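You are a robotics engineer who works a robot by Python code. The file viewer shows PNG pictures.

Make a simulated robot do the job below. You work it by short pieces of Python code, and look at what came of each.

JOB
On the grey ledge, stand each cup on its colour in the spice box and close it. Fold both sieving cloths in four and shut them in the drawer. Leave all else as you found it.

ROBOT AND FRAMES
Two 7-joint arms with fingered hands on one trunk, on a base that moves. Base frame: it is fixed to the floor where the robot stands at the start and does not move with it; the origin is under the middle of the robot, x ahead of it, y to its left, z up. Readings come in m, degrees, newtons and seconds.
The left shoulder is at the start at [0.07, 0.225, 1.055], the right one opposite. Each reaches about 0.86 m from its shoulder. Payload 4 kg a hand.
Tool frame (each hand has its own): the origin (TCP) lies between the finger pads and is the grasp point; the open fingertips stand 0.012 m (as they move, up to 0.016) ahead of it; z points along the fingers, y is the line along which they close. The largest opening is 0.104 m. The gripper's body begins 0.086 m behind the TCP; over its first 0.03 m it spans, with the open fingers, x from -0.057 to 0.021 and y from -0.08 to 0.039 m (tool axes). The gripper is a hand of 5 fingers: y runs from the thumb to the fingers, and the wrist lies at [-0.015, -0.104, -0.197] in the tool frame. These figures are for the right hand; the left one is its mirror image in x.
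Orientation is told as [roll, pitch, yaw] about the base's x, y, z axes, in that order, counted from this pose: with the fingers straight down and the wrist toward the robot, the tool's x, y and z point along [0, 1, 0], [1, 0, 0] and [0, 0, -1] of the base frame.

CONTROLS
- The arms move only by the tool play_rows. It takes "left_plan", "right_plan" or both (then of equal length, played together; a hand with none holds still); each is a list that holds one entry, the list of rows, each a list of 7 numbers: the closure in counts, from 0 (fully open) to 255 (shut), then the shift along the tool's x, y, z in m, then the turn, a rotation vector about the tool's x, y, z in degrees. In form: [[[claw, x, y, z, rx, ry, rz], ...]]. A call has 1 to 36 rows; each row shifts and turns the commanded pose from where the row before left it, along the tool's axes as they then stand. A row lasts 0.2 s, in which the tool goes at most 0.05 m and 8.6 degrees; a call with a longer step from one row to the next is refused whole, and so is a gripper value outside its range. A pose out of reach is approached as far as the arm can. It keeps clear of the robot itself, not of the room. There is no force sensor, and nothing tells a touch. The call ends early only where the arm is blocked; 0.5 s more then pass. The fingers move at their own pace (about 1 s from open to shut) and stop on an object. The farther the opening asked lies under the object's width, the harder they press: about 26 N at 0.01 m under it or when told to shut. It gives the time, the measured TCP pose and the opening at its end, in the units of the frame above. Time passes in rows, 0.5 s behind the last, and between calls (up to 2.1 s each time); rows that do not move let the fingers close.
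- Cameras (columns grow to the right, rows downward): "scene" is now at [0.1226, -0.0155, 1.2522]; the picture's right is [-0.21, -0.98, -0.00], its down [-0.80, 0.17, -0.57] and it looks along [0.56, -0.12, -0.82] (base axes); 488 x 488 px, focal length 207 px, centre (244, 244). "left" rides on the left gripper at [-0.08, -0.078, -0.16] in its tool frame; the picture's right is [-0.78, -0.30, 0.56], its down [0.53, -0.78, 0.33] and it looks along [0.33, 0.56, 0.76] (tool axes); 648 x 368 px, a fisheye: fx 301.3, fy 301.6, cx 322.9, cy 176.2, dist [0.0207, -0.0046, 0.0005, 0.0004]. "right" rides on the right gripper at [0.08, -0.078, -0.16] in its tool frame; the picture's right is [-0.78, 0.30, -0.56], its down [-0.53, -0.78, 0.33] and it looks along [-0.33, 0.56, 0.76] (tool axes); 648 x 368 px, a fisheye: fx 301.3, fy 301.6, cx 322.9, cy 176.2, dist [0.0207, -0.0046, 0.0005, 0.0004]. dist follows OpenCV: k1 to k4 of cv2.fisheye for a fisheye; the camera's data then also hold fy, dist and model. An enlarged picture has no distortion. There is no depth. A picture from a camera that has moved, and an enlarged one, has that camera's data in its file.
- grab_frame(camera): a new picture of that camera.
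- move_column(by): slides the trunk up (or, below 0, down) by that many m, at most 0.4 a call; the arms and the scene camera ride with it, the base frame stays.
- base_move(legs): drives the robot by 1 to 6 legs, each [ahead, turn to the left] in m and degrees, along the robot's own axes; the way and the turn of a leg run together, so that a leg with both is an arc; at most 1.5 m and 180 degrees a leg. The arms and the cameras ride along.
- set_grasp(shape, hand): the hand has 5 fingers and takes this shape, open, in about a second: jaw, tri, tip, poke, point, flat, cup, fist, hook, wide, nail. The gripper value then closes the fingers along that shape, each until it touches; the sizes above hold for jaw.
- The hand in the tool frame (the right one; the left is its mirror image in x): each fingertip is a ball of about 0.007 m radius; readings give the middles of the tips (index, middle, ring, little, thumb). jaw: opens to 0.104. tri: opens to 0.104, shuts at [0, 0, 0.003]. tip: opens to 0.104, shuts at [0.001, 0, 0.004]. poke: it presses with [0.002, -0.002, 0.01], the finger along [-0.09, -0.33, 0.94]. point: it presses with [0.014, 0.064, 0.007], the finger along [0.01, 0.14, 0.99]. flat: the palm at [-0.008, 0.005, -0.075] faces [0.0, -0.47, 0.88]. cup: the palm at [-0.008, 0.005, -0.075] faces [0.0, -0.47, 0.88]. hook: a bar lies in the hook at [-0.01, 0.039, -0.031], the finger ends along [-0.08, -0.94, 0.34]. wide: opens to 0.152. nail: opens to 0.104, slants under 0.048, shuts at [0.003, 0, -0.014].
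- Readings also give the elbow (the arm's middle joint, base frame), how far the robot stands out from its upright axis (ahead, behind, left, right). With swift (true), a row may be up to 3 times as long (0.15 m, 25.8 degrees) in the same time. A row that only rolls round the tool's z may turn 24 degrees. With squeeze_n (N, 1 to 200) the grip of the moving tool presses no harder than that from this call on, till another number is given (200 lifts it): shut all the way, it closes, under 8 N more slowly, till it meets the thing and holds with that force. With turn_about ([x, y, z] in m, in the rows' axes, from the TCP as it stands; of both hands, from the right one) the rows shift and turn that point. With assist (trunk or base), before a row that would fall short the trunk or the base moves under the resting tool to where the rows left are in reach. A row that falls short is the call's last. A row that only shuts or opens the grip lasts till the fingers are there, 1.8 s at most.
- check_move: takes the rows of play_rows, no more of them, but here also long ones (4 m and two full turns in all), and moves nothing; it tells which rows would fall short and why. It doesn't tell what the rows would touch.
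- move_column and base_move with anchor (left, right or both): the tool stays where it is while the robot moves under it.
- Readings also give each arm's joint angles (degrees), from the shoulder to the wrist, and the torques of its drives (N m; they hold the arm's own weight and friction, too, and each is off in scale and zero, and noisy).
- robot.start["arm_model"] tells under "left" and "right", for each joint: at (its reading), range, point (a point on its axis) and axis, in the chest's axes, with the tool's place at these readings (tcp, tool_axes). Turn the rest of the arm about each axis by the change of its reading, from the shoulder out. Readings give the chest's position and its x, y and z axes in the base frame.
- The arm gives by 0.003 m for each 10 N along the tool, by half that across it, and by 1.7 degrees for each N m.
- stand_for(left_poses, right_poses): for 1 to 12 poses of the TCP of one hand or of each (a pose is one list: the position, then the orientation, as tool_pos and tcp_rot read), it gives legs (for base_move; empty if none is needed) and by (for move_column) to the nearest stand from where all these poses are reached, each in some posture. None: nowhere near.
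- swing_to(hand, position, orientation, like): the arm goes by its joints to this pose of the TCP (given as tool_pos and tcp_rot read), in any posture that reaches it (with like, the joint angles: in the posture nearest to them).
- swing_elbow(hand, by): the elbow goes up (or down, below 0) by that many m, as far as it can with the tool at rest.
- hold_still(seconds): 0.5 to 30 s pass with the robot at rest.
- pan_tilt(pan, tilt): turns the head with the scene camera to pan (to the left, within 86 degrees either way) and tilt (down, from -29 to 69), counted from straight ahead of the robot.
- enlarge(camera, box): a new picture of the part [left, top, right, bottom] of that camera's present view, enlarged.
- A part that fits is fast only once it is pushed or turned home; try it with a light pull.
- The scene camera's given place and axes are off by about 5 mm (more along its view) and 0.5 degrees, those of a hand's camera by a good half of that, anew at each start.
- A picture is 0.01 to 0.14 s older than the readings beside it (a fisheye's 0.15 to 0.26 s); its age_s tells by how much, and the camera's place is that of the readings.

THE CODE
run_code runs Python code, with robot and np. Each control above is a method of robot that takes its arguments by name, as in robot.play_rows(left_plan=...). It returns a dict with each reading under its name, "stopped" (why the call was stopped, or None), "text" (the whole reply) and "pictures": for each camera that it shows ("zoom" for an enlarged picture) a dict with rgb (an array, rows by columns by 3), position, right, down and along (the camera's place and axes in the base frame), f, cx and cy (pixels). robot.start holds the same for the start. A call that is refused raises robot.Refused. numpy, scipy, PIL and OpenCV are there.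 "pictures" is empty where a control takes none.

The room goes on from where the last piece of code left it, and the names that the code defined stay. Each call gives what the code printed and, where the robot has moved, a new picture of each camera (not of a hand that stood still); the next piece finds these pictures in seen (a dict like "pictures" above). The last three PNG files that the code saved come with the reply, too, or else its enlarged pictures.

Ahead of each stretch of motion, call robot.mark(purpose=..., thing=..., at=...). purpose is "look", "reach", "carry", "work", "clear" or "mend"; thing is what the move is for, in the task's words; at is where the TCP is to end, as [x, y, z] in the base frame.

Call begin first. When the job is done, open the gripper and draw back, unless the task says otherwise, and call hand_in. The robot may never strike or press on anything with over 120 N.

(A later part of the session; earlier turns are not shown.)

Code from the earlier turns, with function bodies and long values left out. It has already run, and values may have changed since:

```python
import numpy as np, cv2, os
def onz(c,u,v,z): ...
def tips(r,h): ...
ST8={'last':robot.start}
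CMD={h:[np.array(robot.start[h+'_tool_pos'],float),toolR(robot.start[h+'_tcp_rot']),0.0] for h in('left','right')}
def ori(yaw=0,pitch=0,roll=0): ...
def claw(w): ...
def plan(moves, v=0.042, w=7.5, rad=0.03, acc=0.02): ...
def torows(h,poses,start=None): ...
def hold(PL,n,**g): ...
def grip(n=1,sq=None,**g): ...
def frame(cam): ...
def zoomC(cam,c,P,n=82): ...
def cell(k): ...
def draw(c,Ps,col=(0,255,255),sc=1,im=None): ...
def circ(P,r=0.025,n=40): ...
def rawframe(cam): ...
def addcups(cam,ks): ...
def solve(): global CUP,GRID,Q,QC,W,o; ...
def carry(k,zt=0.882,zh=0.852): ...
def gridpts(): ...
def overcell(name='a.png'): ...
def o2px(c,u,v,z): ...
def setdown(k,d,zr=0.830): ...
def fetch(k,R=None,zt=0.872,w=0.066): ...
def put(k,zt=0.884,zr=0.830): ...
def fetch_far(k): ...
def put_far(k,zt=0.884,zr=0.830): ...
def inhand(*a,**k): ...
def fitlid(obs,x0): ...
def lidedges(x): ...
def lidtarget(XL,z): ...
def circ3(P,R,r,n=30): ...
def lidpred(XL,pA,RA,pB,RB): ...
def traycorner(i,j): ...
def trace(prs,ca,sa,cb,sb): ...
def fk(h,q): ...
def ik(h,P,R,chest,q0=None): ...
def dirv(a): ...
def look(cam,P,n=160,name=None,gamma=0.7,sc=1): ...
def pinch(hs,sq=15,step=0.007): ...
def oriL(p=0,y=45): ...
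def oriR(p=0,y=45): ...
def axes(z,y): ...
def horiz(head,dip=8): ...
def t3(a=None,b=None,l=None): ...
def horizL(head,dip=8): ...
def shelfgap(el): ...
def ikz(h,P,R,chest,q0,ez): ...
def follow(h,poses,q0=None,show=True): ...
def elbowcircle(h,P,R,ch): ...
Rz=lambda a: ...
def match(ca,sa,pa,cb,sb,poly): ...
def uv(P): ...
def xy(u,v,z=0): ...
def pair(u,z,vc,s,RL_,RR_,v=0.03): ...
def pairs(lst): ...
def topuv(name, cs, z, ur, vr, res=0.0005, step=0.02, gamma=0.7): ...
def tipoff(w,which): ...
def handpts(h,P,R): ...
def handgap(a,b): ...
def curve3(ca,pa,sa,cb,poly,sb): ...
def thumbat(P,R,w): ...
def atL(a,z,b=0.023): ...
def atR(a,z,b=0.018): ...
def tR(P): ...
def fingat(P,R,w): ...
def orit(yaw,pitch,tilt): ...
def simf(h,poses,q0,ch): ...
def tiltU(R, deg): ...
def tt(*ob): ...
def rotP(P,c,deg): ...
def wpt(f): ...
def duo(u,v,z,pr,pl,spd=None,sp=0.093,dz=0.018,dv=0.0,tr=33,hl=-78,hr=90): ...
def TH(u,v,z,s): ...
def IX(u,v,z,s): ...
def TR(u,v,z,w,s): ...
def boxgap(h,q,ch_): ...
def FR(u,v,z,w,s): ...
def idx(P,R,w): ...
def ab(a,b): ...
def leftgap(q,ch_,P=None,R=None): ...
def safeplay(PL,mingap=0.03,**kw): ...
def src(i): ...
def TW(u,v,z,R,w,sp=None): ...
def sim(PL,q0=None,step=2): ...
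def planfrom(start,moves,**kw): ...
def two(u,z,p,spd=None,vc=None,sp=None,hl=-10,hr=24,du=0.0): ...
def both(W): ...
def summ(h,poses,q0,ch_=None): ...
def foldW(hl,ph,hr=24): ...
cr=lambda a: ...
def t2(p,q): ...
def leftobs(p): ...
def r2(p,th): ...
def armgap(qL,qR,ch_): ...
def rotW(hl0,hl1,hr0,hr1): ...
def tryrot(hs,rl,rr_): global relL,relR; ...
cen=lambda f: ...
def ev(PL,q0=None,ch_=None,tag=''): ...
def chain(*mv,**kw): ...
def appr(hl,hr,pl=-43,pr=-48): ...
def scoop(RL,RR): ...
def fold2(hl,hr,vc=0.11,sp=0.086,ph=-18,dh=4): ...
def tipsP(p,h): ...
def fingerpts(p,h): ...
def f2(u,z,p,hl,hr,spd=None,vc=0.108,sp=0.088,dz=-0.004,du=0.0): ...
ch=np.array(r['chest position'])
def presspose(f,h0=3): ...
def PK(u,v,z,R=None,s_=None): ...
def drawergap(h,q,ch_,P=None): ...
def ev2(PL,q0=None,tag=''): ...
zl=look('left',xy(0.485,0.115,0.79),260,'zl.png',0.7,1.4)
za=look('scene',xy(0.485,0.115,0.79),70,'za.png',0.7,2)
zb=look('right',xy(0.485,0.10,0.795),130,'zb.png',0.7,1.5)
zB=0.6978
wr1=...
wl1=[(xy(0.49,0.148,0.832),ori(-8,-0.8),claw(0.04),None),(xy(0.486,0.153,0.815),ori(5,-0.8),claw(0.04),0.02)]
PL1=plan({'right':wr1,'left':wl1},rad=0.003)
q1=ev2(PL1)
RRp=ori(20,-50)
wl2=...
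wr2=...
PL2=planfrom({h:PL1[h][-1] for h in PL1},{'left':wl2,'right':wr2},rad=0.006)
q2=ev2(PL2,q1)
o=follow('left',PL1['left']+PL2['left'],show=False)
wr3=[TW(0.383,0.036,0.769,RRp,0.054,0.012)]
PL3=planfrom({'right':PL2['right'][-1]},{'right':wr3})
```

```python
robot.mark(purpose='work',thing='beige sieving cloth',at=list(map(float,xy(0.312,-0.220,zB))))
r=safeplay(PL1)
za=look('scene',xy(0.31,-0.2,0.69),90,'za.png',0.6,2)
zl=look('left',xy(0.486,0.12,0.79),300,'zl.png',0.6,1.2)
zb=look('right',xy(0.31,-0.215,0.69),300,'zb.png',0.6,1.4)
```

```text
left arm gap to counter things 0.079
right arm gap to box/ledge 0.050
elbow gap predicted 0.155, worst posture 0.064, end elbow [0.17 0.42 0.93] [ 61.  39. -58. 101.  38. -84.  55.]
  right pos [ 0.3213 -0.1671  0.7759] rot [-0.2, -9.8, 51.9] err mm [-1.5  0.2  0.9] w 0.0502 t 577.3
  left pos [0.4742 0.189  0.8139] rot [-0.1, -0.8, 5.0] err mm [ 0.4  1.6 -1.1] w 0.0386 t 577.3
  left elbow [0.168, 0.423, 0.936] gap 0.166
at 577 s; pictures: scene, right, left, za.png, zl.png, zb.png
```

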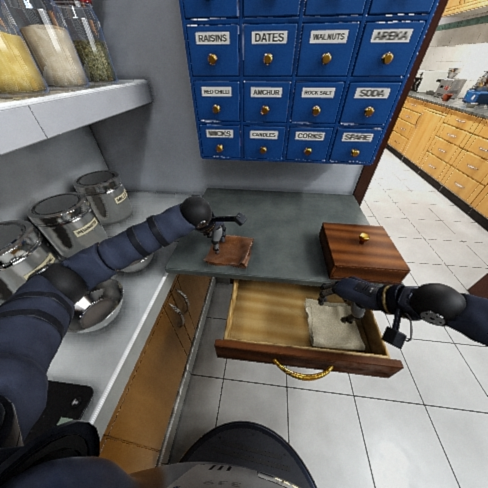

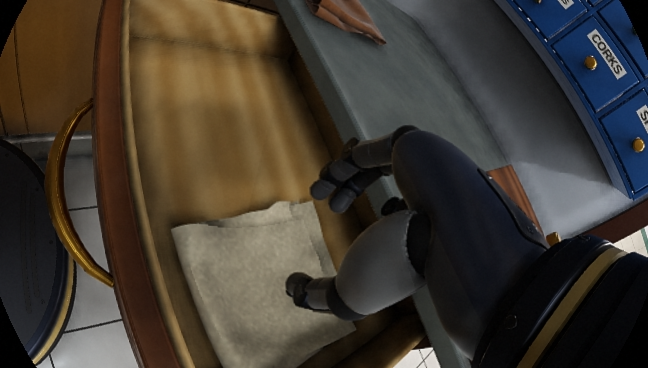

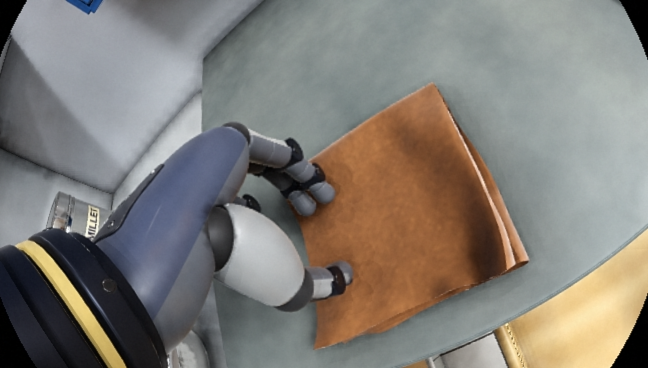

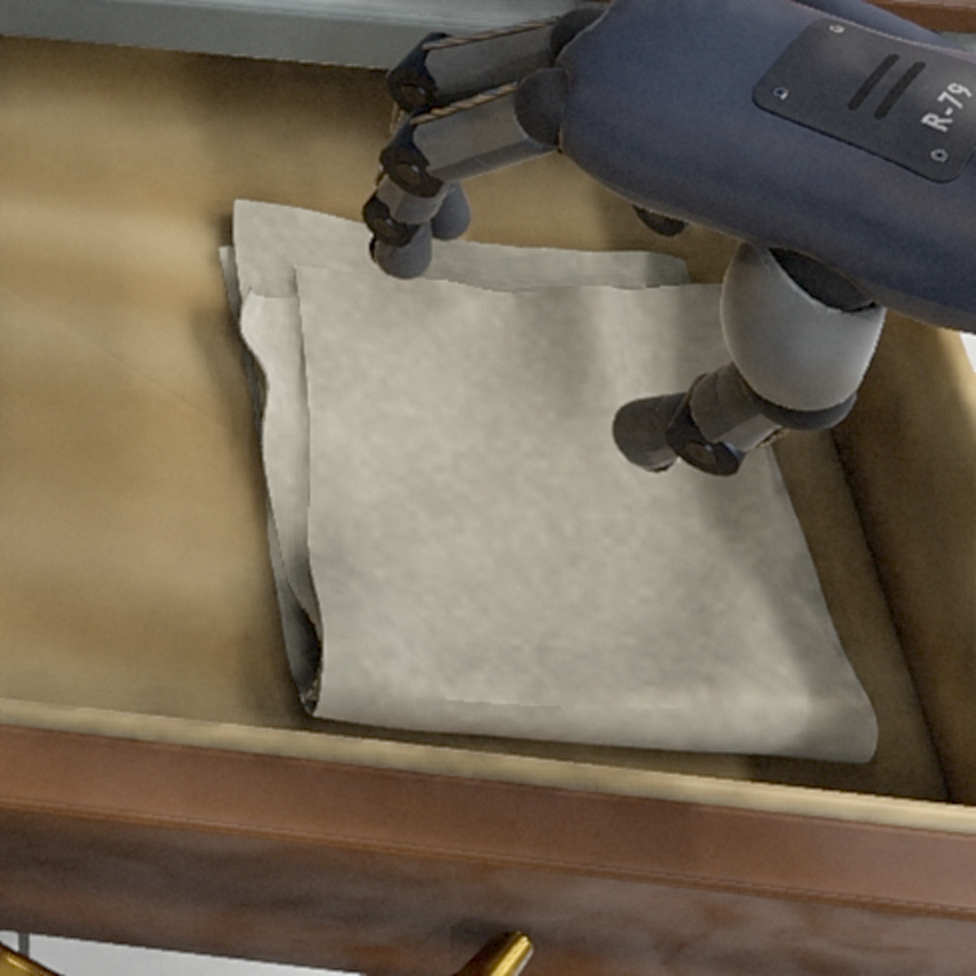

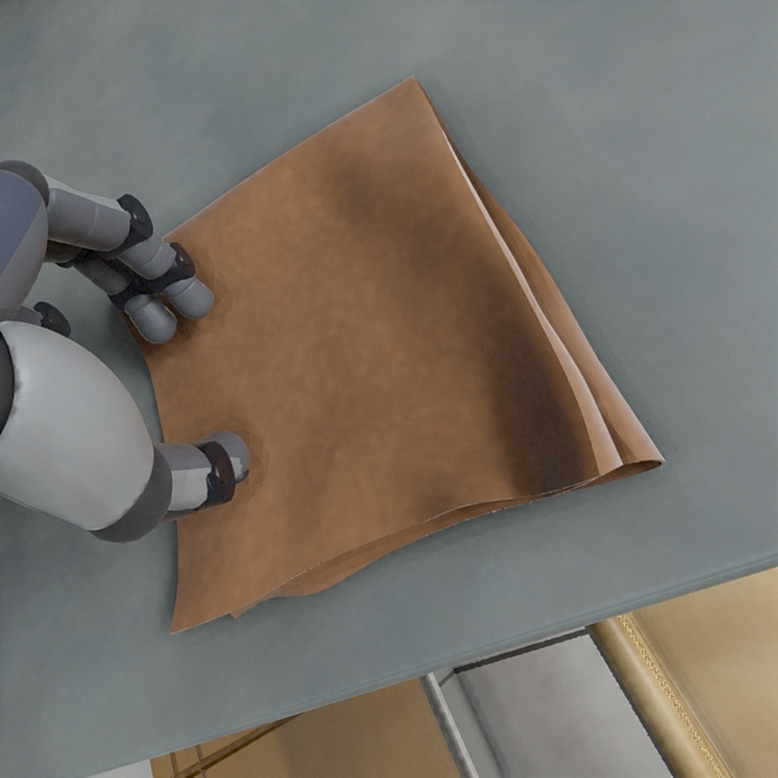

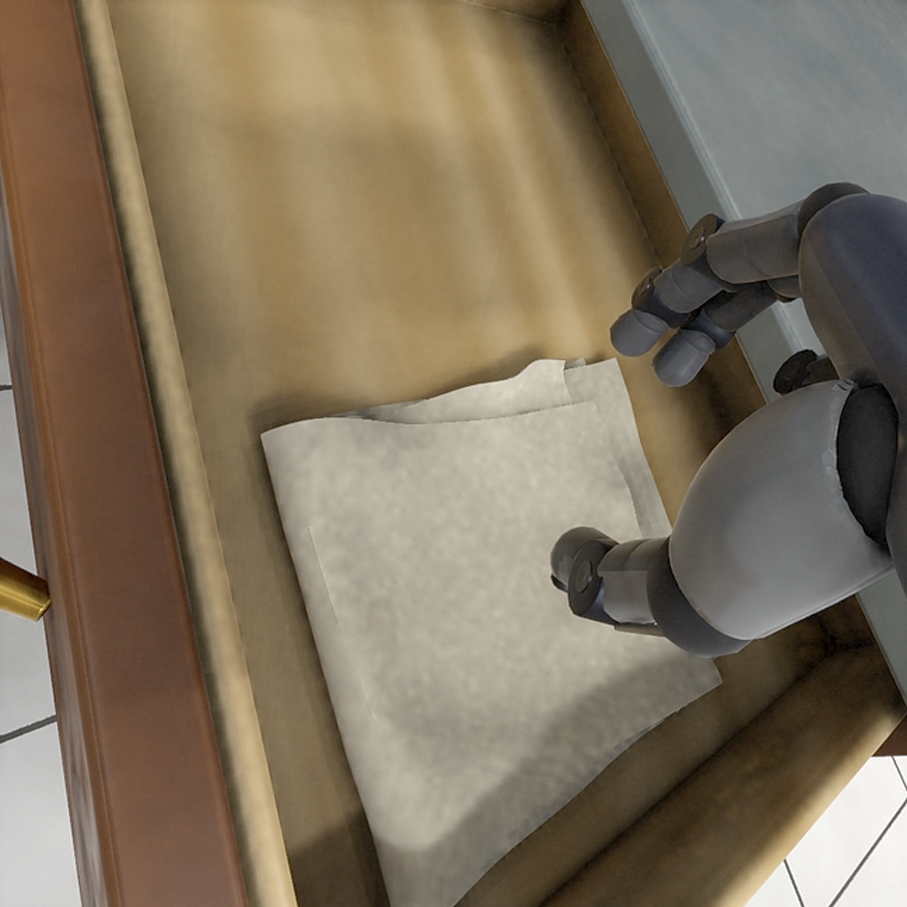

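```python
for mid in ((0.335,-0.10,0.81,36,-30),(0.345,-0.09,0.815,40,-34),(0.345,-0.08,0.815,34,-42)):
    wr2=[(xy(*mid[:3]),ori(*mid[3:]),claw(0.052),None),TW(0.345,0.018,0.775,RRp,0.054,0.025),TW(0.350,0.026,0.770,RRp,0.054,0.01)]
    PL2=plan({'left':wl2,'right':wr2},rad=0.006);q2=ev2(PL2,tag=str(mid))
    Q=summ('right',PL2['right'],ST8['last']['right_joint angles'])[1];print(np.round(np.array(Q)[:14]).astype(int).tolist())
print(robot.start['arm_model']['right']['range'])
```

```text
(0.335, -0.1, 0.81, 36, -30) 34 armgap 0.054
      left {'lim': 32, 'j6': [-83, -64], 'ez': [0.93, 0.94], 'err': 0, 'qend': [66, 25, -59, 74, 88, -73, -42], 'shelf': 0.168, 'gap': 0.078}
      right {'lim': 12, 'j6': [-63, -30], 'ez': [0.8, 1.02], 'err': 0, 'qend': [34, 22, -75, 117, -41, -63, 75], 'gap': 0.165}
       left drawer gap [0.059, 0.051, 0.049, 0.049, 0.049, 0.049, 0.049, 0.049, 0.049, 0.049, 0.049, 0.049, 0.049, 0.049, 0.049, 0.049, 0.049, 0.049, 0.049, 0.049, 0.049, 0.049, 0.049, 0.049, 0.049, 0.049, 0.049, 0.049, 0.049, 0.049, 0.049, 0.049, 0.049, 0.049]
       right drawer gap [0.045, 0.048, 0.052, 0.061, 0.07, 0.073, 0.069, 0.065, 0.061, 0.049, 0.042, 0.038, 0.038, 0.038, 0.038, 0.038, 0.038, 0.038, 0.038, 0.038, 0.038, 0.038, 0.038, 0.038, 0.038, 0.038, 0.038, 0.038, 0.038, 0.038, 0.038, 0.038, 0.038, 0.038]
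[[77, 68, -96, 124, 62, -30, 16], [70, 66, -90, 127, 46, -30, 33], [61, 63, -82, 130, 28, -35, 48], [54, 59, -76, 132, 14, -40, 58], [49, 54, -74, 132, 4, -45, 63], [45, 49, -73, 132, -4, -50, 66], [42, 43, -73, 130, -13, -54, 68], [39, 38, -73, 128, -21, -58, 70], [37, 32, -74, 125, -29, -60, 72], [35, 27, -74, 121, -36, -63, 74], [34, 24, -75, 119, -41, -63, 75], [34, 22, -75, 117, -41, -63, 75], [34, 22, -75, 117, -41, -63, 75], [34, 22, -75, 117, -41, -63, 75]]
(0.345, -0.09, 0.815, 40, -34) 34 armgap 0.054
      left {'lim': 32, 'j6': [-83, -64], 'ez': [0.93, 0.94], 'err': 0, 'qend': [66, 25, -59, 74, 88, -73, -42], 'shelf': 0.168, 'gap': 0.078}
      right {'lim': 14, 'j6': [-59, -28], 'ez': [0.78, 1.02], 'err': 0, 'qend': [28, 21, -69, 117, -42, -59, 70], 'gap': 0.163}
       left drawer gap [0.059, 0.051, 0.049, 0.049, 0.049, 0.049, 0.049, 0.049, 0.049, 0.049, 0.049, 0.049, 0.049, 0.049, 0.049, 0.049, 0.049, 0.049, 0.049, 0.049, 0.049, 0.049, 0.049, 0.049, 0.049, 0.049, 0.049, 0.049, 0.049, 0.049, 0.049, 0.049, 0.049, 0.049]
       right drawer gap [0.045, 0.045, 0.047, 0.055, 0.065, 0.077, 0.072, 0.068, 0.058, 0.048, 0.043, 0.038, 0.038, 0.038, 0.038, 0.038, 0.038, 0.038, 0.038, 0.038, 0.038, 0.038, 0.038, 0.038, 0.038, 0.038, 0.038, 0.038, 0.038, 0.038, 0.038, 0.038, 0.038, 0.038]
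[[77, 68, -96, 124, 63, -29, 15], [70, 66, -90, 126, 48, -28, 30], [60, 63, -81, 128, 30, -30, 44], [51, 58, -73, 129, 15, -34, 54], [45, 54, -69, 130, 5, -38, 59], [41, 48, -67, 130, -4, -43, 62], [37, 42, -67, 129, -12, -48, 64], [34, 37, -67, 127, -21, -52, 65], [31, 31, -67, 125, -29, -55, 66], [29, 25, -68, 121, -37, -58, 68], [28, 22, -69, 119, -41, -59, 70], [28, 21, -69, 117, -42, -59, 70], [28, 21, -69, 117, -42, -59, 70], [28, 21, -69, 117, -42, -59, 70]]
(0.345, -0.08, 0.815, 34, -42) 34 armgap 0.054
      left {'lim': 32, 'j6': [-83, -64], 'ez': [0.93, 0.94], 'err': 0, 'qend': [66, 25, -59, 74, 88, -73, -42], 'shelf': 0.168, 'gap': 0.078}
      right {'lim': 13, 'j6': [-58, -28], 'ez': [0.77, 1.02], 'err': 0, 'qend': [26, 20, -67, 117, -42, -58, 69], 'gap': 0.164}
       left drawer gap [0.059, 0.051, 0.049, 0.049, 0.049, 0.049, 0.049, 0.049, 0.049, 0.049, 0.049, 0.049, 0.049, 0.049, 0.049, 0.049, 0.049, 0.049, 0.049, 0.049, 0.049, 0.049, 0.049, 0.049, 0.049, 0.049, 0.049, 0.049, 0.049, 0.049, 0.049, 0.049, 0.049, 0.049]
       right drawer gap [0.045, 0.048, 0.05, 0.055, 0.064, 0.07, 0.067, 0.064, 0.058, 0.049, 0.043, 0.038, 0.038, 0.038, 0.038, 0.038, 0.038, 0.038, 0.038, 0.038, 0.038, 0.038, 0.038, 0.038, 0.038, 0.038, 0.038, 0.038, 0.038, 0.038, 0.038, 0.038, 0.038, 0.038]
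[[77, 68, -96, 124, 63, -29, 15], [70, 68, -90, 127, 47, -28, 29], [59, 65, -81, 129, 29, -29, 44], [49, 62, -73, 130, 13, -32, 55], [40, 56, -67, 131, -1, -36, 63], [34, 51, -64, 131, -12, -39, 67], [32, 45, -64, 130, -18, -45, 67], [30, 38, -64, 128, -25, -50, 67], [28, 31, -65, 125, -31, -54, 67], [27, 25, -66, 121, -38, -57, 67], [26, 21, -67, 119, -42, -58, 68], [26, 20, -67, 117, -42, -58, 69], [26, 20, -67, 117, -42, -58, 69], [26, 20, -67, 117, -42, -58, 69]]
[[-66.0, 170.0], [-23.0, 147.0], [-147.0, 147.0], [2.0, 144.0], [-164.0, 164.0], [-115.0, 115.0], [-172.0, 172.0]]
at 577 s; pictures: none, as the robot has not moved
```

```python
wr2=[(xy(0.335,-0.10,0.81),ori(36,-30),claw(0.052),0.022),TW(0.345,0.018,0.775,RRp,0.054,0.016),TW(0.350,0.026,0.770,RRp,0.054,0.008)]
PL2=plan({'left':wl2,'right':wr2},rad=0.006)
print(len(PL2['left']))
robot.mark(purpose='work',thing='brown sieving cloth',at=list(map(float,xy(0.465,0.025,0.7972))))
r=safeplay(PL2)
za=look('scene',xy(0.42,0.03,0.79),80,'za.png',0.7,2)
zl=look('left',xy(0.41,0.03,0.79),300,'zl.png',0.6,1.3)
zb=look('right',xy(0.39,0.03,0.79),260,'zb.png',0.6,1.4)
```

```text
34
left arm gap to counter things 0.077
right arm gap to box/ledge 0.164
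elbow gap predicted 0.169, worst posture 0.083, end elbow [0.21 0.35 0.94] [ 66.  25. -59.  74.  88. -73. -41.]
  left pos [0.4623 0.0595 0.7991] rot [-0.1, -0.5, -80.8] err mm [0.3 1.3 1.9] w 0.0383 t 585.0
  right pos [0.3649 0.0583 0.7976] rot [-0.4, -49.8, 20.2] err mm [-0.9  0.6 -0.2] w 0.0525 t 585.0
  left elbow [0.215, 0.35, 0.942] gap 0.203
at 585 s; pictures: scene, right, left, za.png, zl.png, zb.png
```

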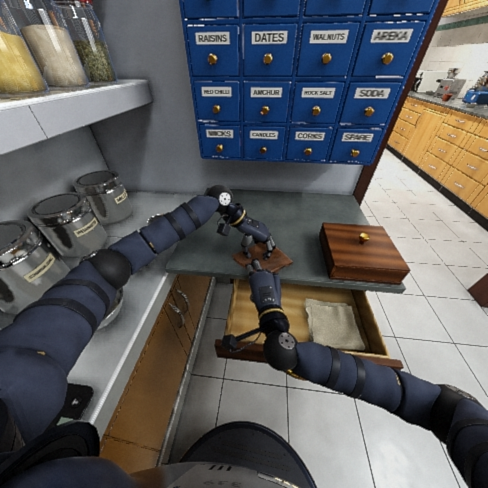

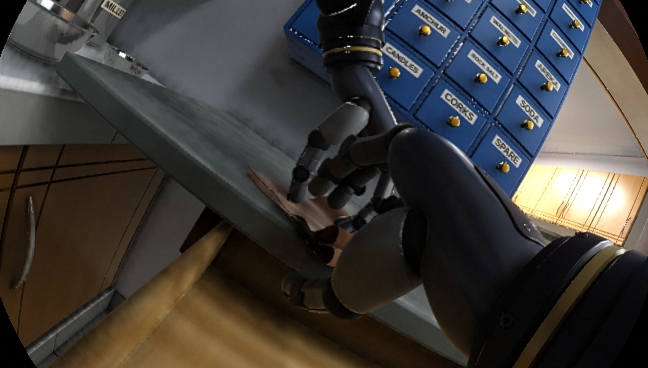

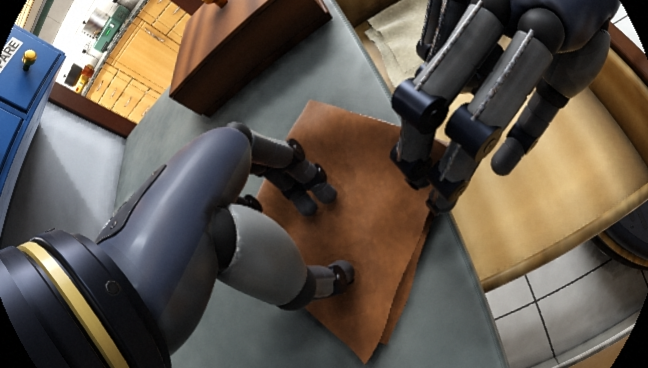

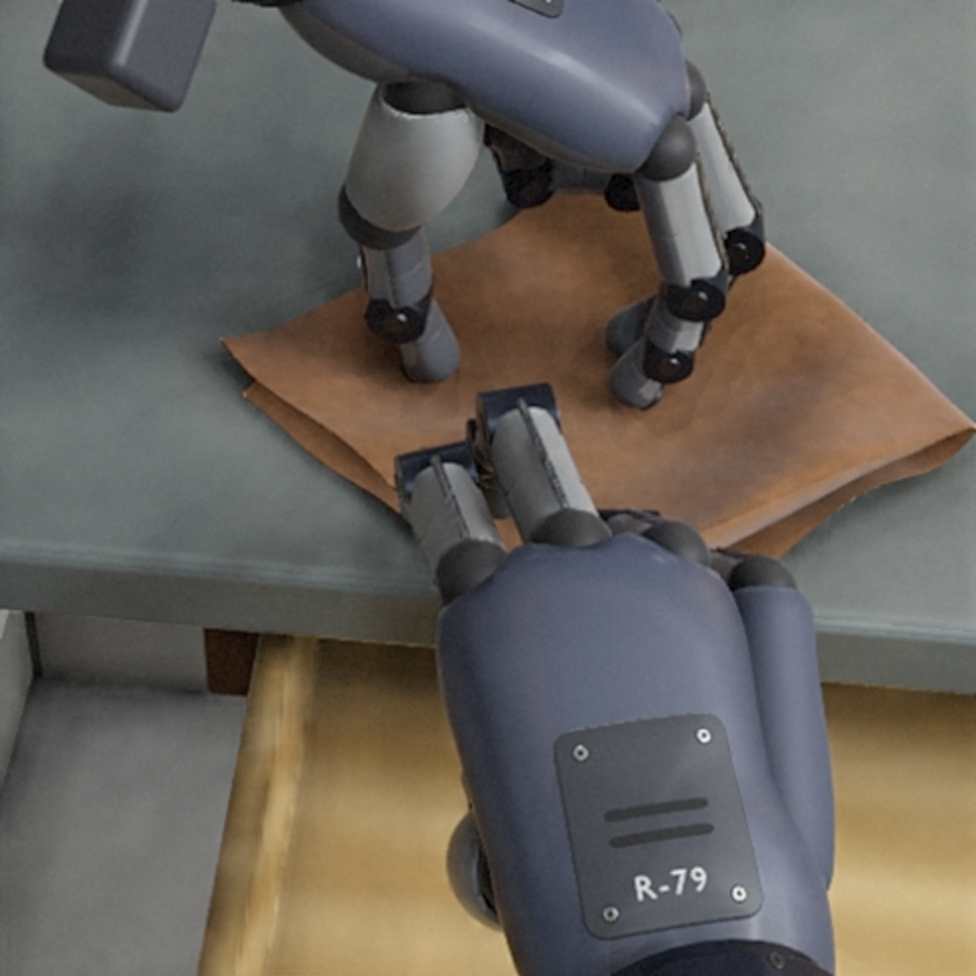

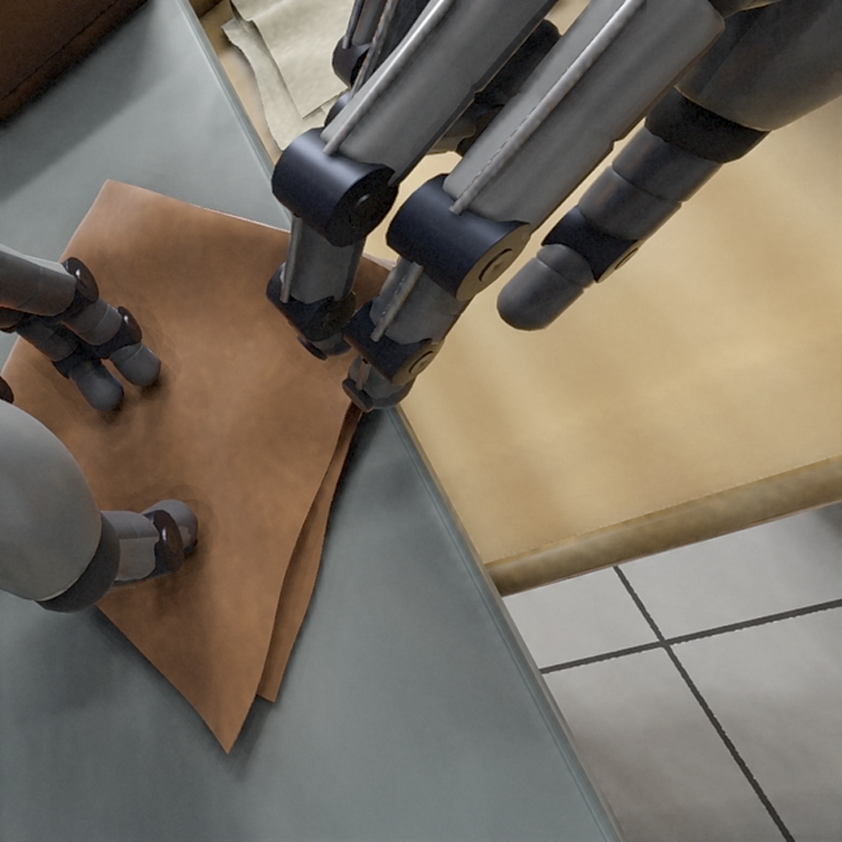

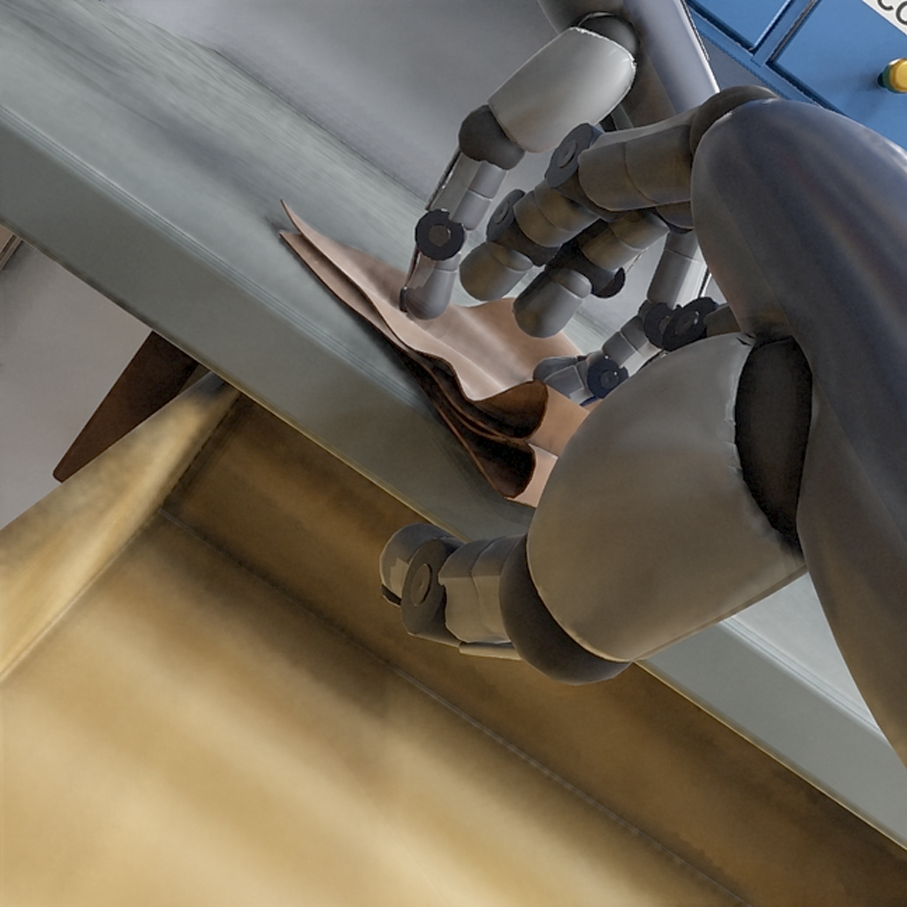

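```python
T_=tips(r,'left');print(np.round(np.c_[[uv(x) for x in T_],T_[:,2]],4));print(r['left_fingertips'])
print('centre corner');Bc=tt((zl,(106,180),1.3),(za,(975,429),2))
print('front left top');Bl=tt((zl,(228,753),1.3),(za,(221,339),2),(zb,(281,200),1.4))
print('front left low');Bl2=tt((zl,(274,701),1.3),(za,(244,394),2),(zb,(279,232),1.4))
print('far', np.round(uv(onz(za,560/2,193/2,0.80)),3))
for nm,p,z_ in (('low loop',(512,497),0.787),('low loop out',(532,470),0.793),('up loop',(545,388),0.812)): print(nm,np.round(uv(onz(zb,p[0]/1.4,p[1]/1.4,z_)),3))
for p in ((780,555),(850,500),(930,470)): print('low edge',np.round(uv(onz(za,p[0]/2,p[1]/2,0.79)),3))
for p in ((720,547),(850,482)): print('up edge',np.round(uv(onz(za,p[0]/2,p[1]/2,0.803)),3))
for p in ((290,232),(390,264)): print('up edge L',np.round(uv(onz(zl,p[0]/1.3,p[1]/1.3,0.803)),3))
```

```text
[[ 0.4583 -0.0014  0.7952]
 [ 0.4757  0.0011  0.7947]
 [ 0.4891  0.0355  0.8543]
 [ 0.5004  0.0376  0.8614]
 [ 0.4631  0.0528  0.7952]]
[[-0.0095, 0.0269, 0.0042], [0.0081, 0.026, 0.0046], [0.0244, -0.0066, -0.0553], [0.0358, -0.0076, -0.0624], [0.0001, -0.0266, 0.0037]]
centre corner
[ 0.4519 -0.0895] 0.7957 [0.0008, 0.0008]
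front left top
[0.4639 0.1101] 0.794 [0.0011, 0.0013, 0.0002]
front left low
[0.4503 0.1022] 0.7879 [0.0009, 0.0015, 0.0006]
far [0.528 0.022]
low loop [0.367 0.015]
low loop out [0.373 0.014]
up loop [0.361 0.025]
low edge [ 0.41 -0.04]
low edge [ 0.43  -0.058]
low edge [ 0.443 -0.079]
up edge [ 0.399 -0.025]
up edge [ 0.424 -0.056]
up edge L [ 0.393 -0.012]
up edge L [0.374 0.014]
at 585 s; pictures: none, as the robot has not moved
```

```python
wl3=[(xy(0.465,0.025,0.7965),ori(-80.5,-0.1),claw(0.04),0.004),(xy(0.457,0.030,0.7965),ori(-101,-0.1),claw(0.04),0.008),(xy(0.443,0.035,0.7965),ori(-119.5,-0.1),claw(0.04),0.008)]
wr3=[TW(0.326,0.020,0.772,RRp,0.056,0.006)]
PL=plan({'left':wl3,'right':wr3},rad=0.002,w=5)
PL['left']=[wl3[0][:3]]+PL['left'];PL['right']=[tuple(CMD['right'])]+PL['right']
q=ev2(PL)
print([round(handgap(a,b),3) for a,b in zip(PL['left'],PL['right'])])
o=follow('left',PL['left'],show=False);print('   leftgap',round(min(leftgap(q_,ch) for q_,e in o),3))
```

```text
44 armgap 0.033
      left {'lim': 21, 'j6': [-94, -72], 'ez': [0.94, 0.96], 'err': 0, 'qend': [71, 17, -61, 57, 99, -94, -82], 'shelf': 0.203, 'gap': 0.093}
      right {'lim': 23, 'j6': [-68, -65], 'ez': [0.81, 0.81], 'err': 0, 'qend': [36, 25, -80, 121, -42, -68, 77], 'gap': 0.195}
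       left drawer gap [0.049, 0.049, 0.049, 0.049, 0.049, 0.049, 0.049, 0.049, 0.049, 0.049, 0.049, 0.049, 0.049, 0.049, 0.049, 0.049, 0.049, 0.049, 0.049, 0.049, 0.049, 0.049, 0.049, 0.049, 0.049, 0.049, 0.049, 0.049, 0.049, 0.049, 0.049, 0.049, 0.049, 0.049, 0.049, 0.049, 0.049, 0.049, 0.049, 0.049, 0.049, 0.049, 0.049, 0.049]
       right drawer gap [0.038, 0.04, 0.042, 0.044, 0.046, 0.043, 0.043, 0.043, 0.043, 0.043, 0.043, 0.043, 0.043, 0.043, 0.043, 0.043, 0.043, 0.043, 0.043, 0.043, 0.043, 0.043, 0.043, 0.043, 0.043, 0.043, 0.043, 0.043, 0.043, 0.043, 0.043, 0.043, 0.043, 0.043, 0.043, 0.043, 0.043, 0.043, 0.043, 0.043, 0.043, 0.043, 0.043, 0.043]
[np.float64(0.054), np.float64(0.059), np.float64(0.064), np.float64(0.069), np.float64(0.073), np.float64(0.077), np.float64(0.076), np.float64(0.075), np.float64(0.074), np.float64(0.073), np.float64(0.072), np.float64(0.071), np.float64(0.07), np.float64(0.069), np.float64(0.068), np.float64(0.067), np.float64(0.066), np.float64(0.065), np.float64(0.064), np.float64(0.063), np.float64(0.062), np.float64(0.061), np.float64(0.06), np.float64(0.059), np.float64(0.058), np.float64(0.057), np.float64(0.055), np.float64(0.054), np.float64(0.053), np.float64(0.051), np.float64(0.05), np.float64(0.049), np.float64(0.047), np.float64(0.046), np.float64(0.045), np.float64(0.043), np.float64(0.042), np.float64(0.041), np.float64(0.04), np.float64(0.038), np.float64(0.037), np.float64(0.036), np.float64(0.034), np.float64(0.033)]
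   leftgap 0.094
at 585 s; pictures: none, as the robot has not moved
```

```python
n=12;Ll=[wl3[0][:3]]
for k in range(1,n+1):
    s=k/n;s=s*s*(3-2*s)*0.5+0.5*s
    Ll.append((xy(0.465+(0.443-0.465)*s**1.3,0.025+0.010*s,0.7965),ori(-80.5-39*s,-0.1),claw(0.04)))
Pr=plan({'right':wr3})['right'];Pr=Pr+[Pr[-1]]*(len(Ll)-len(Pr))
PL={'left':Ll,'right':Pr}
robot.mark(purpose='work',thing='brown sieving cloth',at=list(map(float,xy(0.443,0.035,0.7965))))
r=safeplay(PL)
T_=tips(r,'left');print(np.round(np.c_[[uv(x) for x in T_],T_[:,2]],4))
za=look('scene',xy(0.42,0.03,0.79),80,'za.png',0.7,2)
zl=look('left',xy(0.41,0.03,0.79),300,'zl.png',0.6,1.3)
zb=look('right',xy(0.38,0.03,0.79),300,'zb.png',0.6,1.4)
```

```text
left arm gap to counter things 0.093
right arm gap to box/ledge 0.200
elbow gap predicted 0.204, worst posture 0.138, end elbow [0.24 0.31 0.96] [ 71.  17. -61.  57.  99. -94. -82.]
  left pos [0.4401 0.0677 0.7989] rot [0.1, -0.3, -119.5] err mm [0.7 1.1 2.4] w 0.0393 t 587.9
  right pos [0.3417 0.0507 0.8007] rot [-0.3, -49.8, 20.2] err mm [-1.2  0.5  0.1] w 0.0548 t 587.9
  left elbow [0.2361, 0.304, 0.957] gap 0.226
[[0.421  0.0189 0.7948]
 [0.4362 0.0099 0.7945]
 [0.4679 0.0283 0.8542]
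 [0.4779 0.0229 0.8613]
 [0.4599 0.0588 0.7956]]
at 588 s; pictures: scene, right, left, za.png, zl.png, zb.png
```

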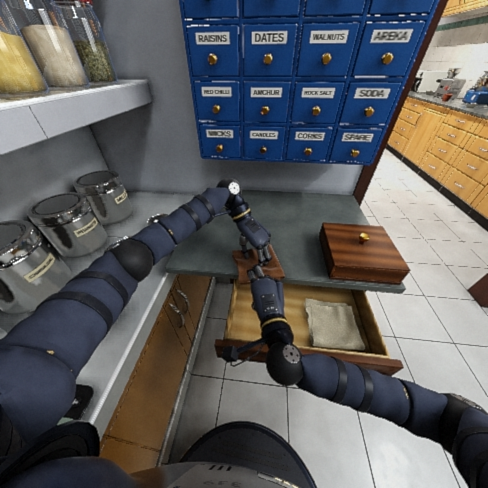

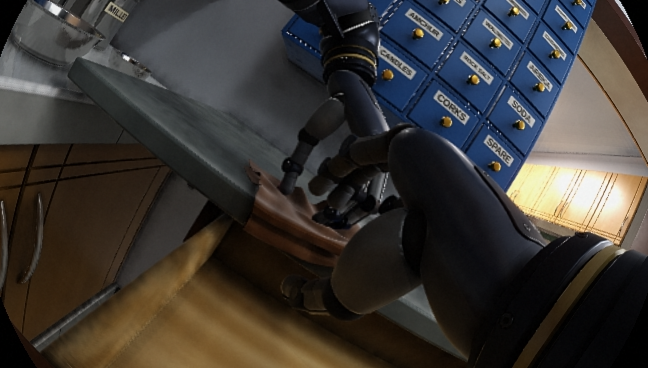

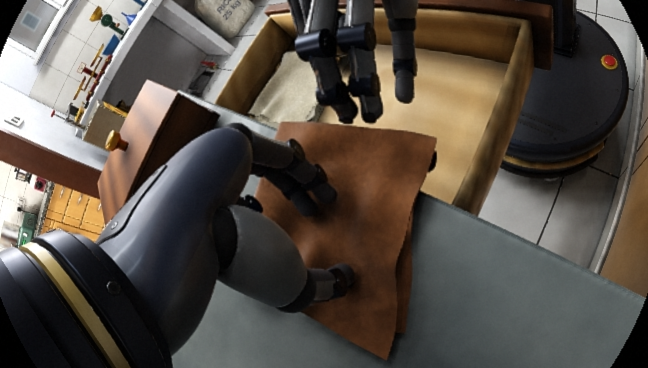

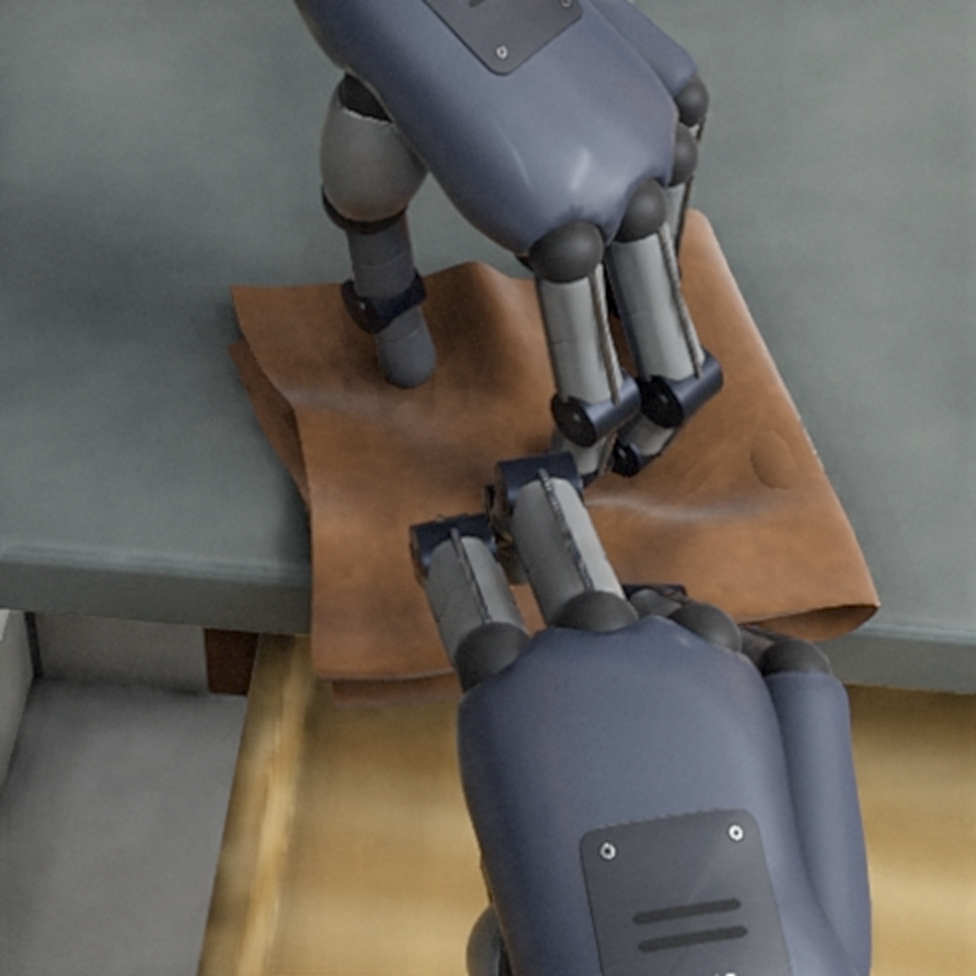

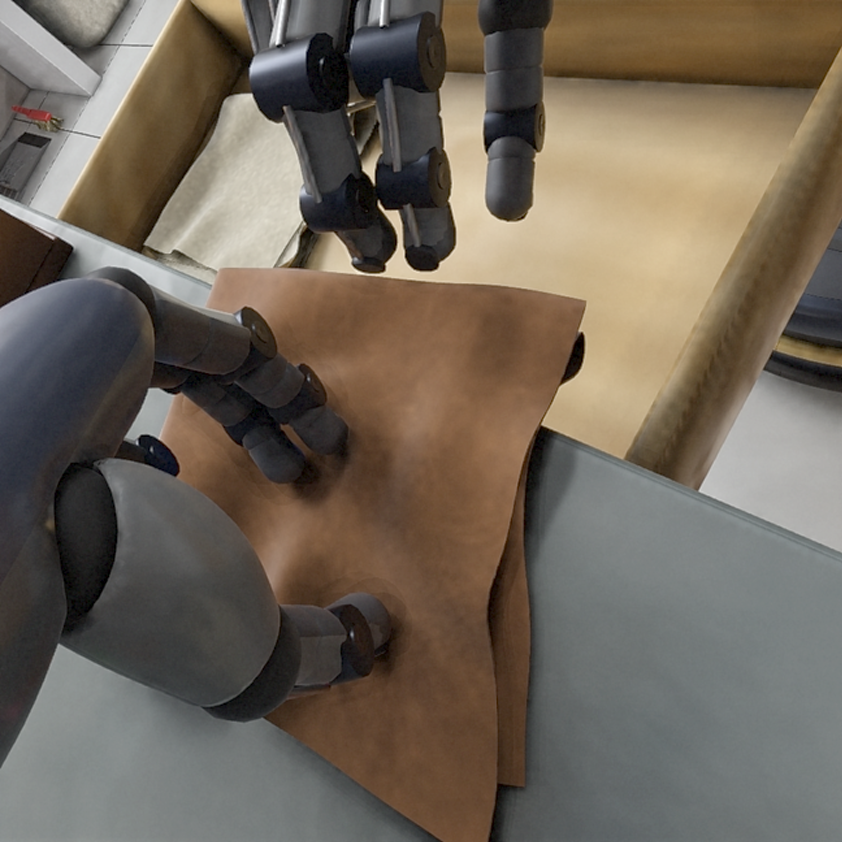

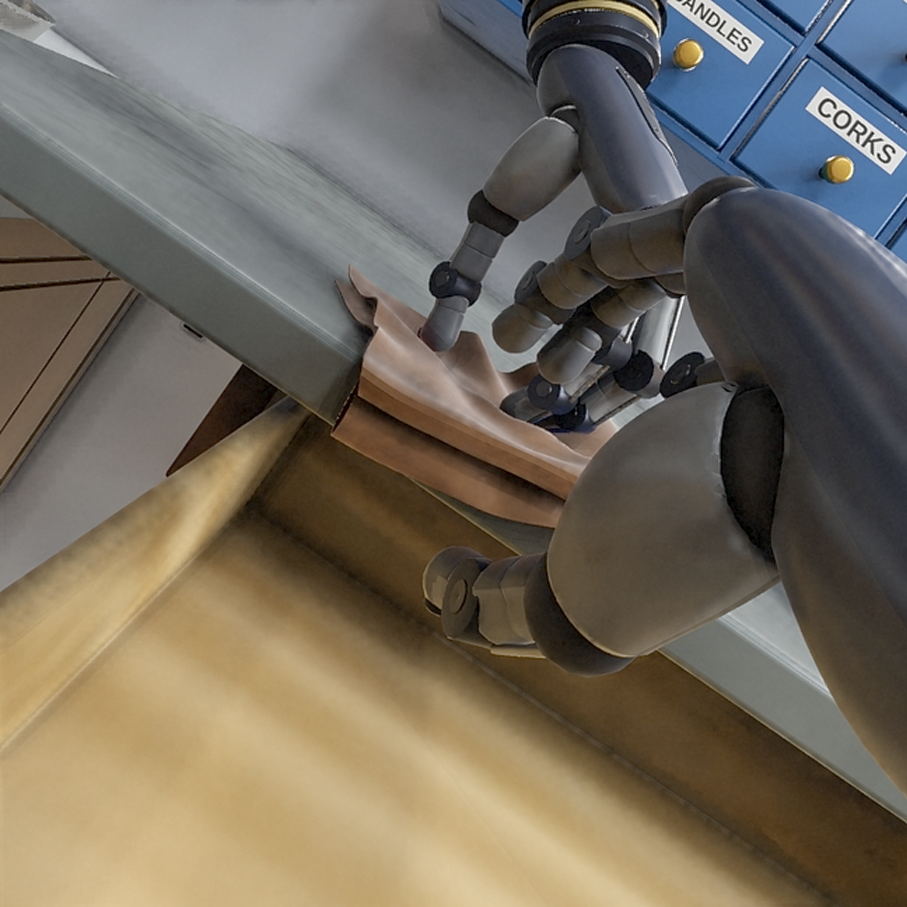

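```python
print('centre corner');Bc=tt((zl,(218,268),1.3),(za,(879,605),2))
print('open top');tt((za,(231,287),2),(zb,(349,265),1.4))
print('open low');tt((zl,(524,786),1.3),(za,(228,346),2),(zb,(336,279),1.4))
print('up loop corner');tt((zl,(586,301),1.3),(za,(316,672),2),(zb,(358,385),1.4))
print('low loop corner');tt((zl,(584,335),1.3),(za,(334,697),2),(zb,(333,432),1.4))
print('far', np.round(uv(onz(za,695/2,210/2,0.80)),3))
print('up edge');curve3(zb,[(400,400),(450,428),(500,452),(560,480)],1.4,zl,[(586,301),(520,288),(440,282),(350,274),(280,268),(218,268)],1.3)
for p in ((400,470),(450,497),(500,517),(550,527)):
    print('low bottom',[np.round(np.r_[uv(onz(zb,p[0]/1.4,p[1]/1.4,z_)),z_],3).tolist() for z_ in (0.77,0.775,0.78,0.785)])
z1=look('right',xy(0.372,0.04,0.785),130,'zb.png',0.5,1.6)
z2=look('scene',xy(0.38,0.02,0.785),56,'za.png',0.5,2)
```

```text
centre corner
[ 0.3884 -0.0622] 0.7978 [0.0013, 0.0013]
open top
[0.4861 0.1108] 0.7929 [0.0008, 0.0008]
open low
[0.4685 0.1096] 0.7872 [0.0014, 0.0014, 0.0003]
up loop corner
[0.3591 0.0695] 0.7885 [0.0016, 0.0019, 0.0015]
low loop corner
[0.3634 0.0668] 0.7724 [0.0018, 0.0028, 0.0018]
far [ 0.525 -0.016]
up edge
(400, 400) [0.3598 0.0565] 0.7905 0.0
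(450, 428) [0.3631 0.0401] 0.7914 0.0
(500, 452) [0.3672 0.0235] 0.7931 0.0
(560, 480) [0.3722 0.0028] 0.7954 0.0
low bottom [[0.371, 0.044, 0.77], [0.357, 0.045, 0.775], [0.343, 0.046, 0.78], [0.329, 0.047, 0.785]]
low bottom [[0.376, 0.026, 0.77], [0.362, 0.028, 0.775], [0.348, 0.03, 0.78], [0.334, 0.032, 0.785]]
low bottom [[0.388, 0.007, 0.77], [0.373, 0.011, 0.775], [0.358, 0.014, 0.78], [0.343, 0.017, 0.785]]
low bottom [[0.411, -0.014, 0.77], [0.394, -0.01, 0.775], [0.378, -0.005, 0.78], [0.361, -0.0, 0.785]]
at 588 s; pictures: zb.png, za.png
```

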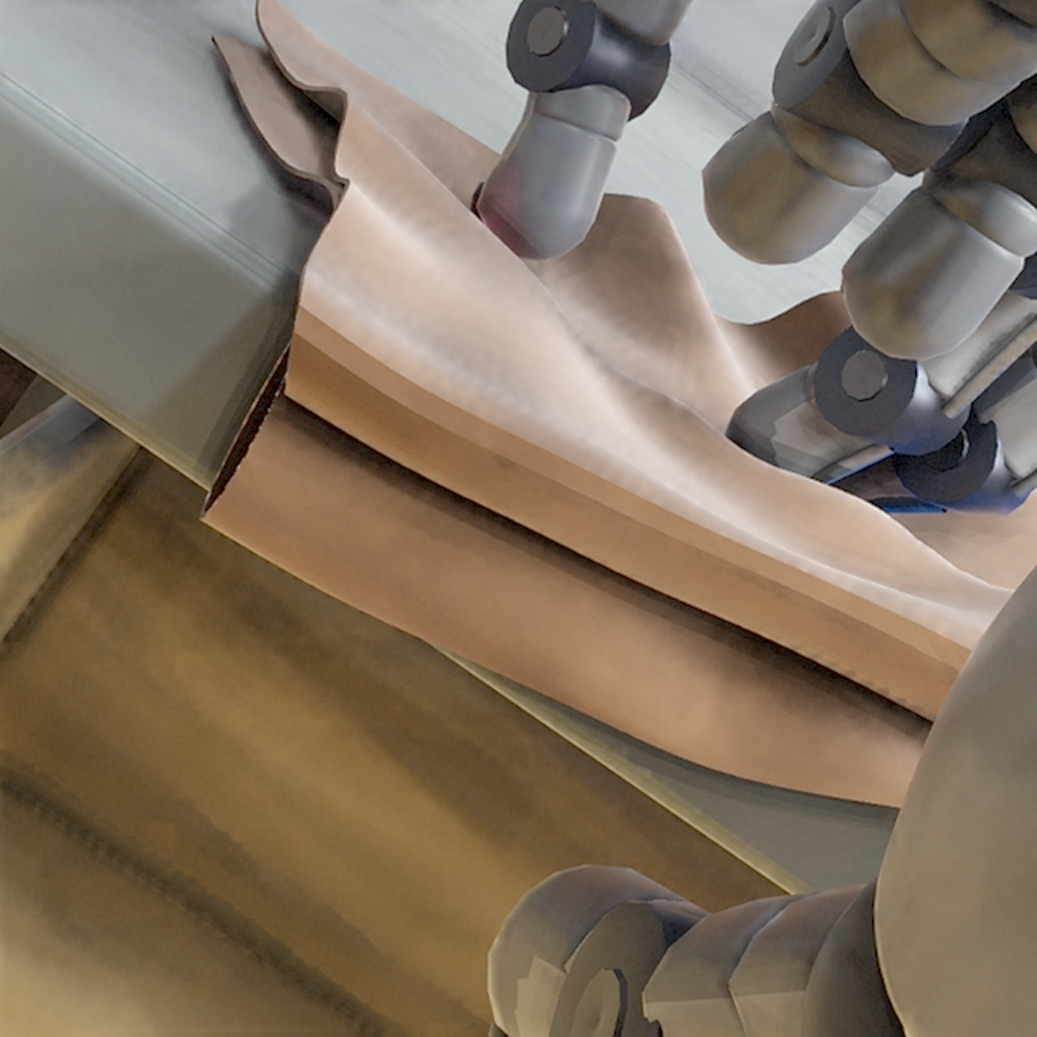

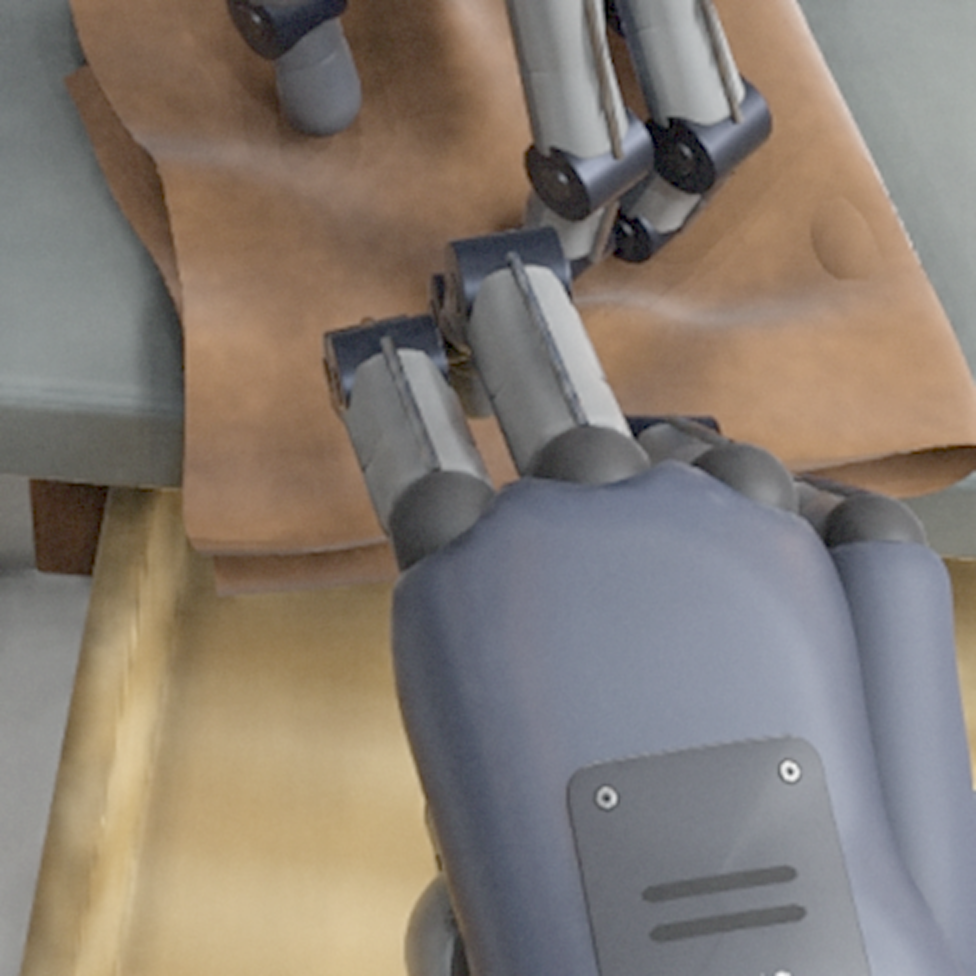

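```python
RRp=ori(17,-50)
wl4=[(xy(0.444,0.036,0.822),ori(-119,-0.1),claw(0.04),0.014),(xy(0.478,0.10,0.865),ori(-92,-0.5),claw(0.05),0.04),(xy(0.485,0.165,0.875),ori(-66,-0.8),claw(0.06),0.04)]
wr4=[TW(0.340,0.010,0.760,RRp,0.058,0.007),TW(0.382,0.018,0.759,RRp,0.058,0.010),TW(0.382,0.018,0.782,RRp,0.046,0.008)]
PL=plan({'left':wl4,'right':wr4},rad=0.005) 
Pl=plan({'left':wl4},rad=0.012)['left'];Pr=plan({'right':wr4},rad=0.004)['right']
N=max(len(Pl),len(Pr));PL={'left':Pl+[Pl[-1]]*(N-len(Pl)),'right':Pr+[Pr[-1]]*(N-len(Pr))}
q=ev2(PL)
print([round(float(handgap(a,b)),3) for a,b in zip(PL['left'],PL['right'])])
o=follow('left',PL['left'],show=False);print('   leftgap',round(min(leftgap(q_,ch) for q_,e in o),3))
print(robot.check_move(left_plan=[torows('left',PL['left'])],right_plan=[torows('right',PL['right'])])['text'][:300])
```

```text
11 armgap 0.024
      left {'lim': 19, 'j6': [-96, -78], 'ez': [0.96, 0.98], 'err': 0, 'qend': [70, 42, -53, 80, 92, -78, -35], 'shelf': 0.127, 'gap': 0.121}
      right {'lim': 24, 'j6': [-68, -64], 'ez': [0.8, 0.81], 'err': 0, 'qend': [39, 22, -76, 114, -38, -65, 78], 'gap': 0.166}
       left drawer gap [0.061, 0.073, 0.082, 0.092, 0.103, 0.113, 0.119, 0.121, 0.124, 0.126, 0.127]
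       right drawer gap [0.043, 0.041, 0.037, 0.033, 0.03, 0.028, 0.025, 0.026, 0.03, 0.033, 0.033]
[0.026, 0.024, 0.027, 0.036, 0.047, 0.059, 0.068, 0.076, 0.089, 0.101, 0.107]
   leftgap 0.122
every row is in reach
left fingertips at the last pose, as now bent (base frame): [[0.475, 0.173, 0.872], [0.49, 0.181, 0.872], [0.492, 0.219, 0.93], [0.502, 0.224, 0.937], [0.462, 0.228, 0.872]]
right fingertips at the last pose, as now bent (base frame): [[0.417, 0.067, 0.831], [0.422, 0.049, 0.83
at 588 s; pictures: scene
```

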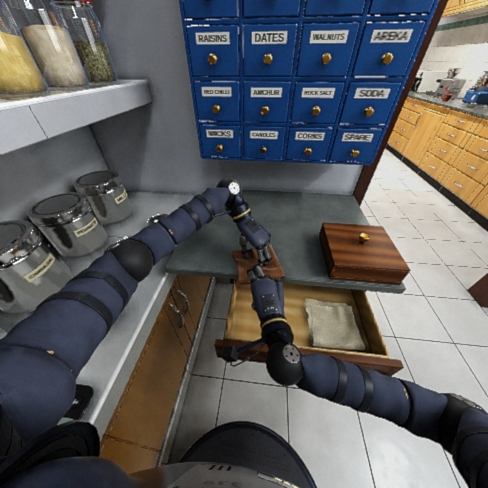

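```python
robot.mark(purpose='reach',thing='brown sieving cloth',at=list(map(float,PL['right'][-1][0])))
r=safeplay(PL)
T_=tips(r,'right');print(np.round(np.c_[[uv(x) for x in T_],T_[:,2]],4))
za=look('scene',xy(0.42,0.02,0.79),80,'za.png',0.7,2)
zl=look('left',xy(0.41,0.03,0.79),190,'zl.png',0.6,1.3)
zb=look('right',xy(0.385,0.02,0.795),240,'zb.png',0.6,1.4)
```

```text
left arm gap to counter things 0.121
right arm gap to box/ledge 0.166
elbow gap predicted 0.128, worst posture 0.043, end elbow [0.18 0.43 0.97] [ 70.  41. -53.  79.  92. -78. -35.]
  left pos [0.4728 0.2011 0.8754] rot [0.0, -1.0, -66.1] err mm [0.8 1.8 0.4] w 0.0601 t 590.8
  right pos [0.395  0.0508 0.8064] rot [-0.3, -49.8, 17.1] err mm [-1.1  0.5 -0.4] w 0.0462 t 590.8
  left elbow [0.175, 0.435, 0.981] gap 0.121
[[ 0.4178  0.036   0.8275]
 [ 0.4213  0.0186  0.8266]
 [ 0.3579 -0.0127  0.8371]
 [ 0.3549 -0.0251  0.8403]
 [ 0.3802  0.019   0.7811]]
at 591 s; pictures: scene, right, left, za.png, zl.png, zb.png
```

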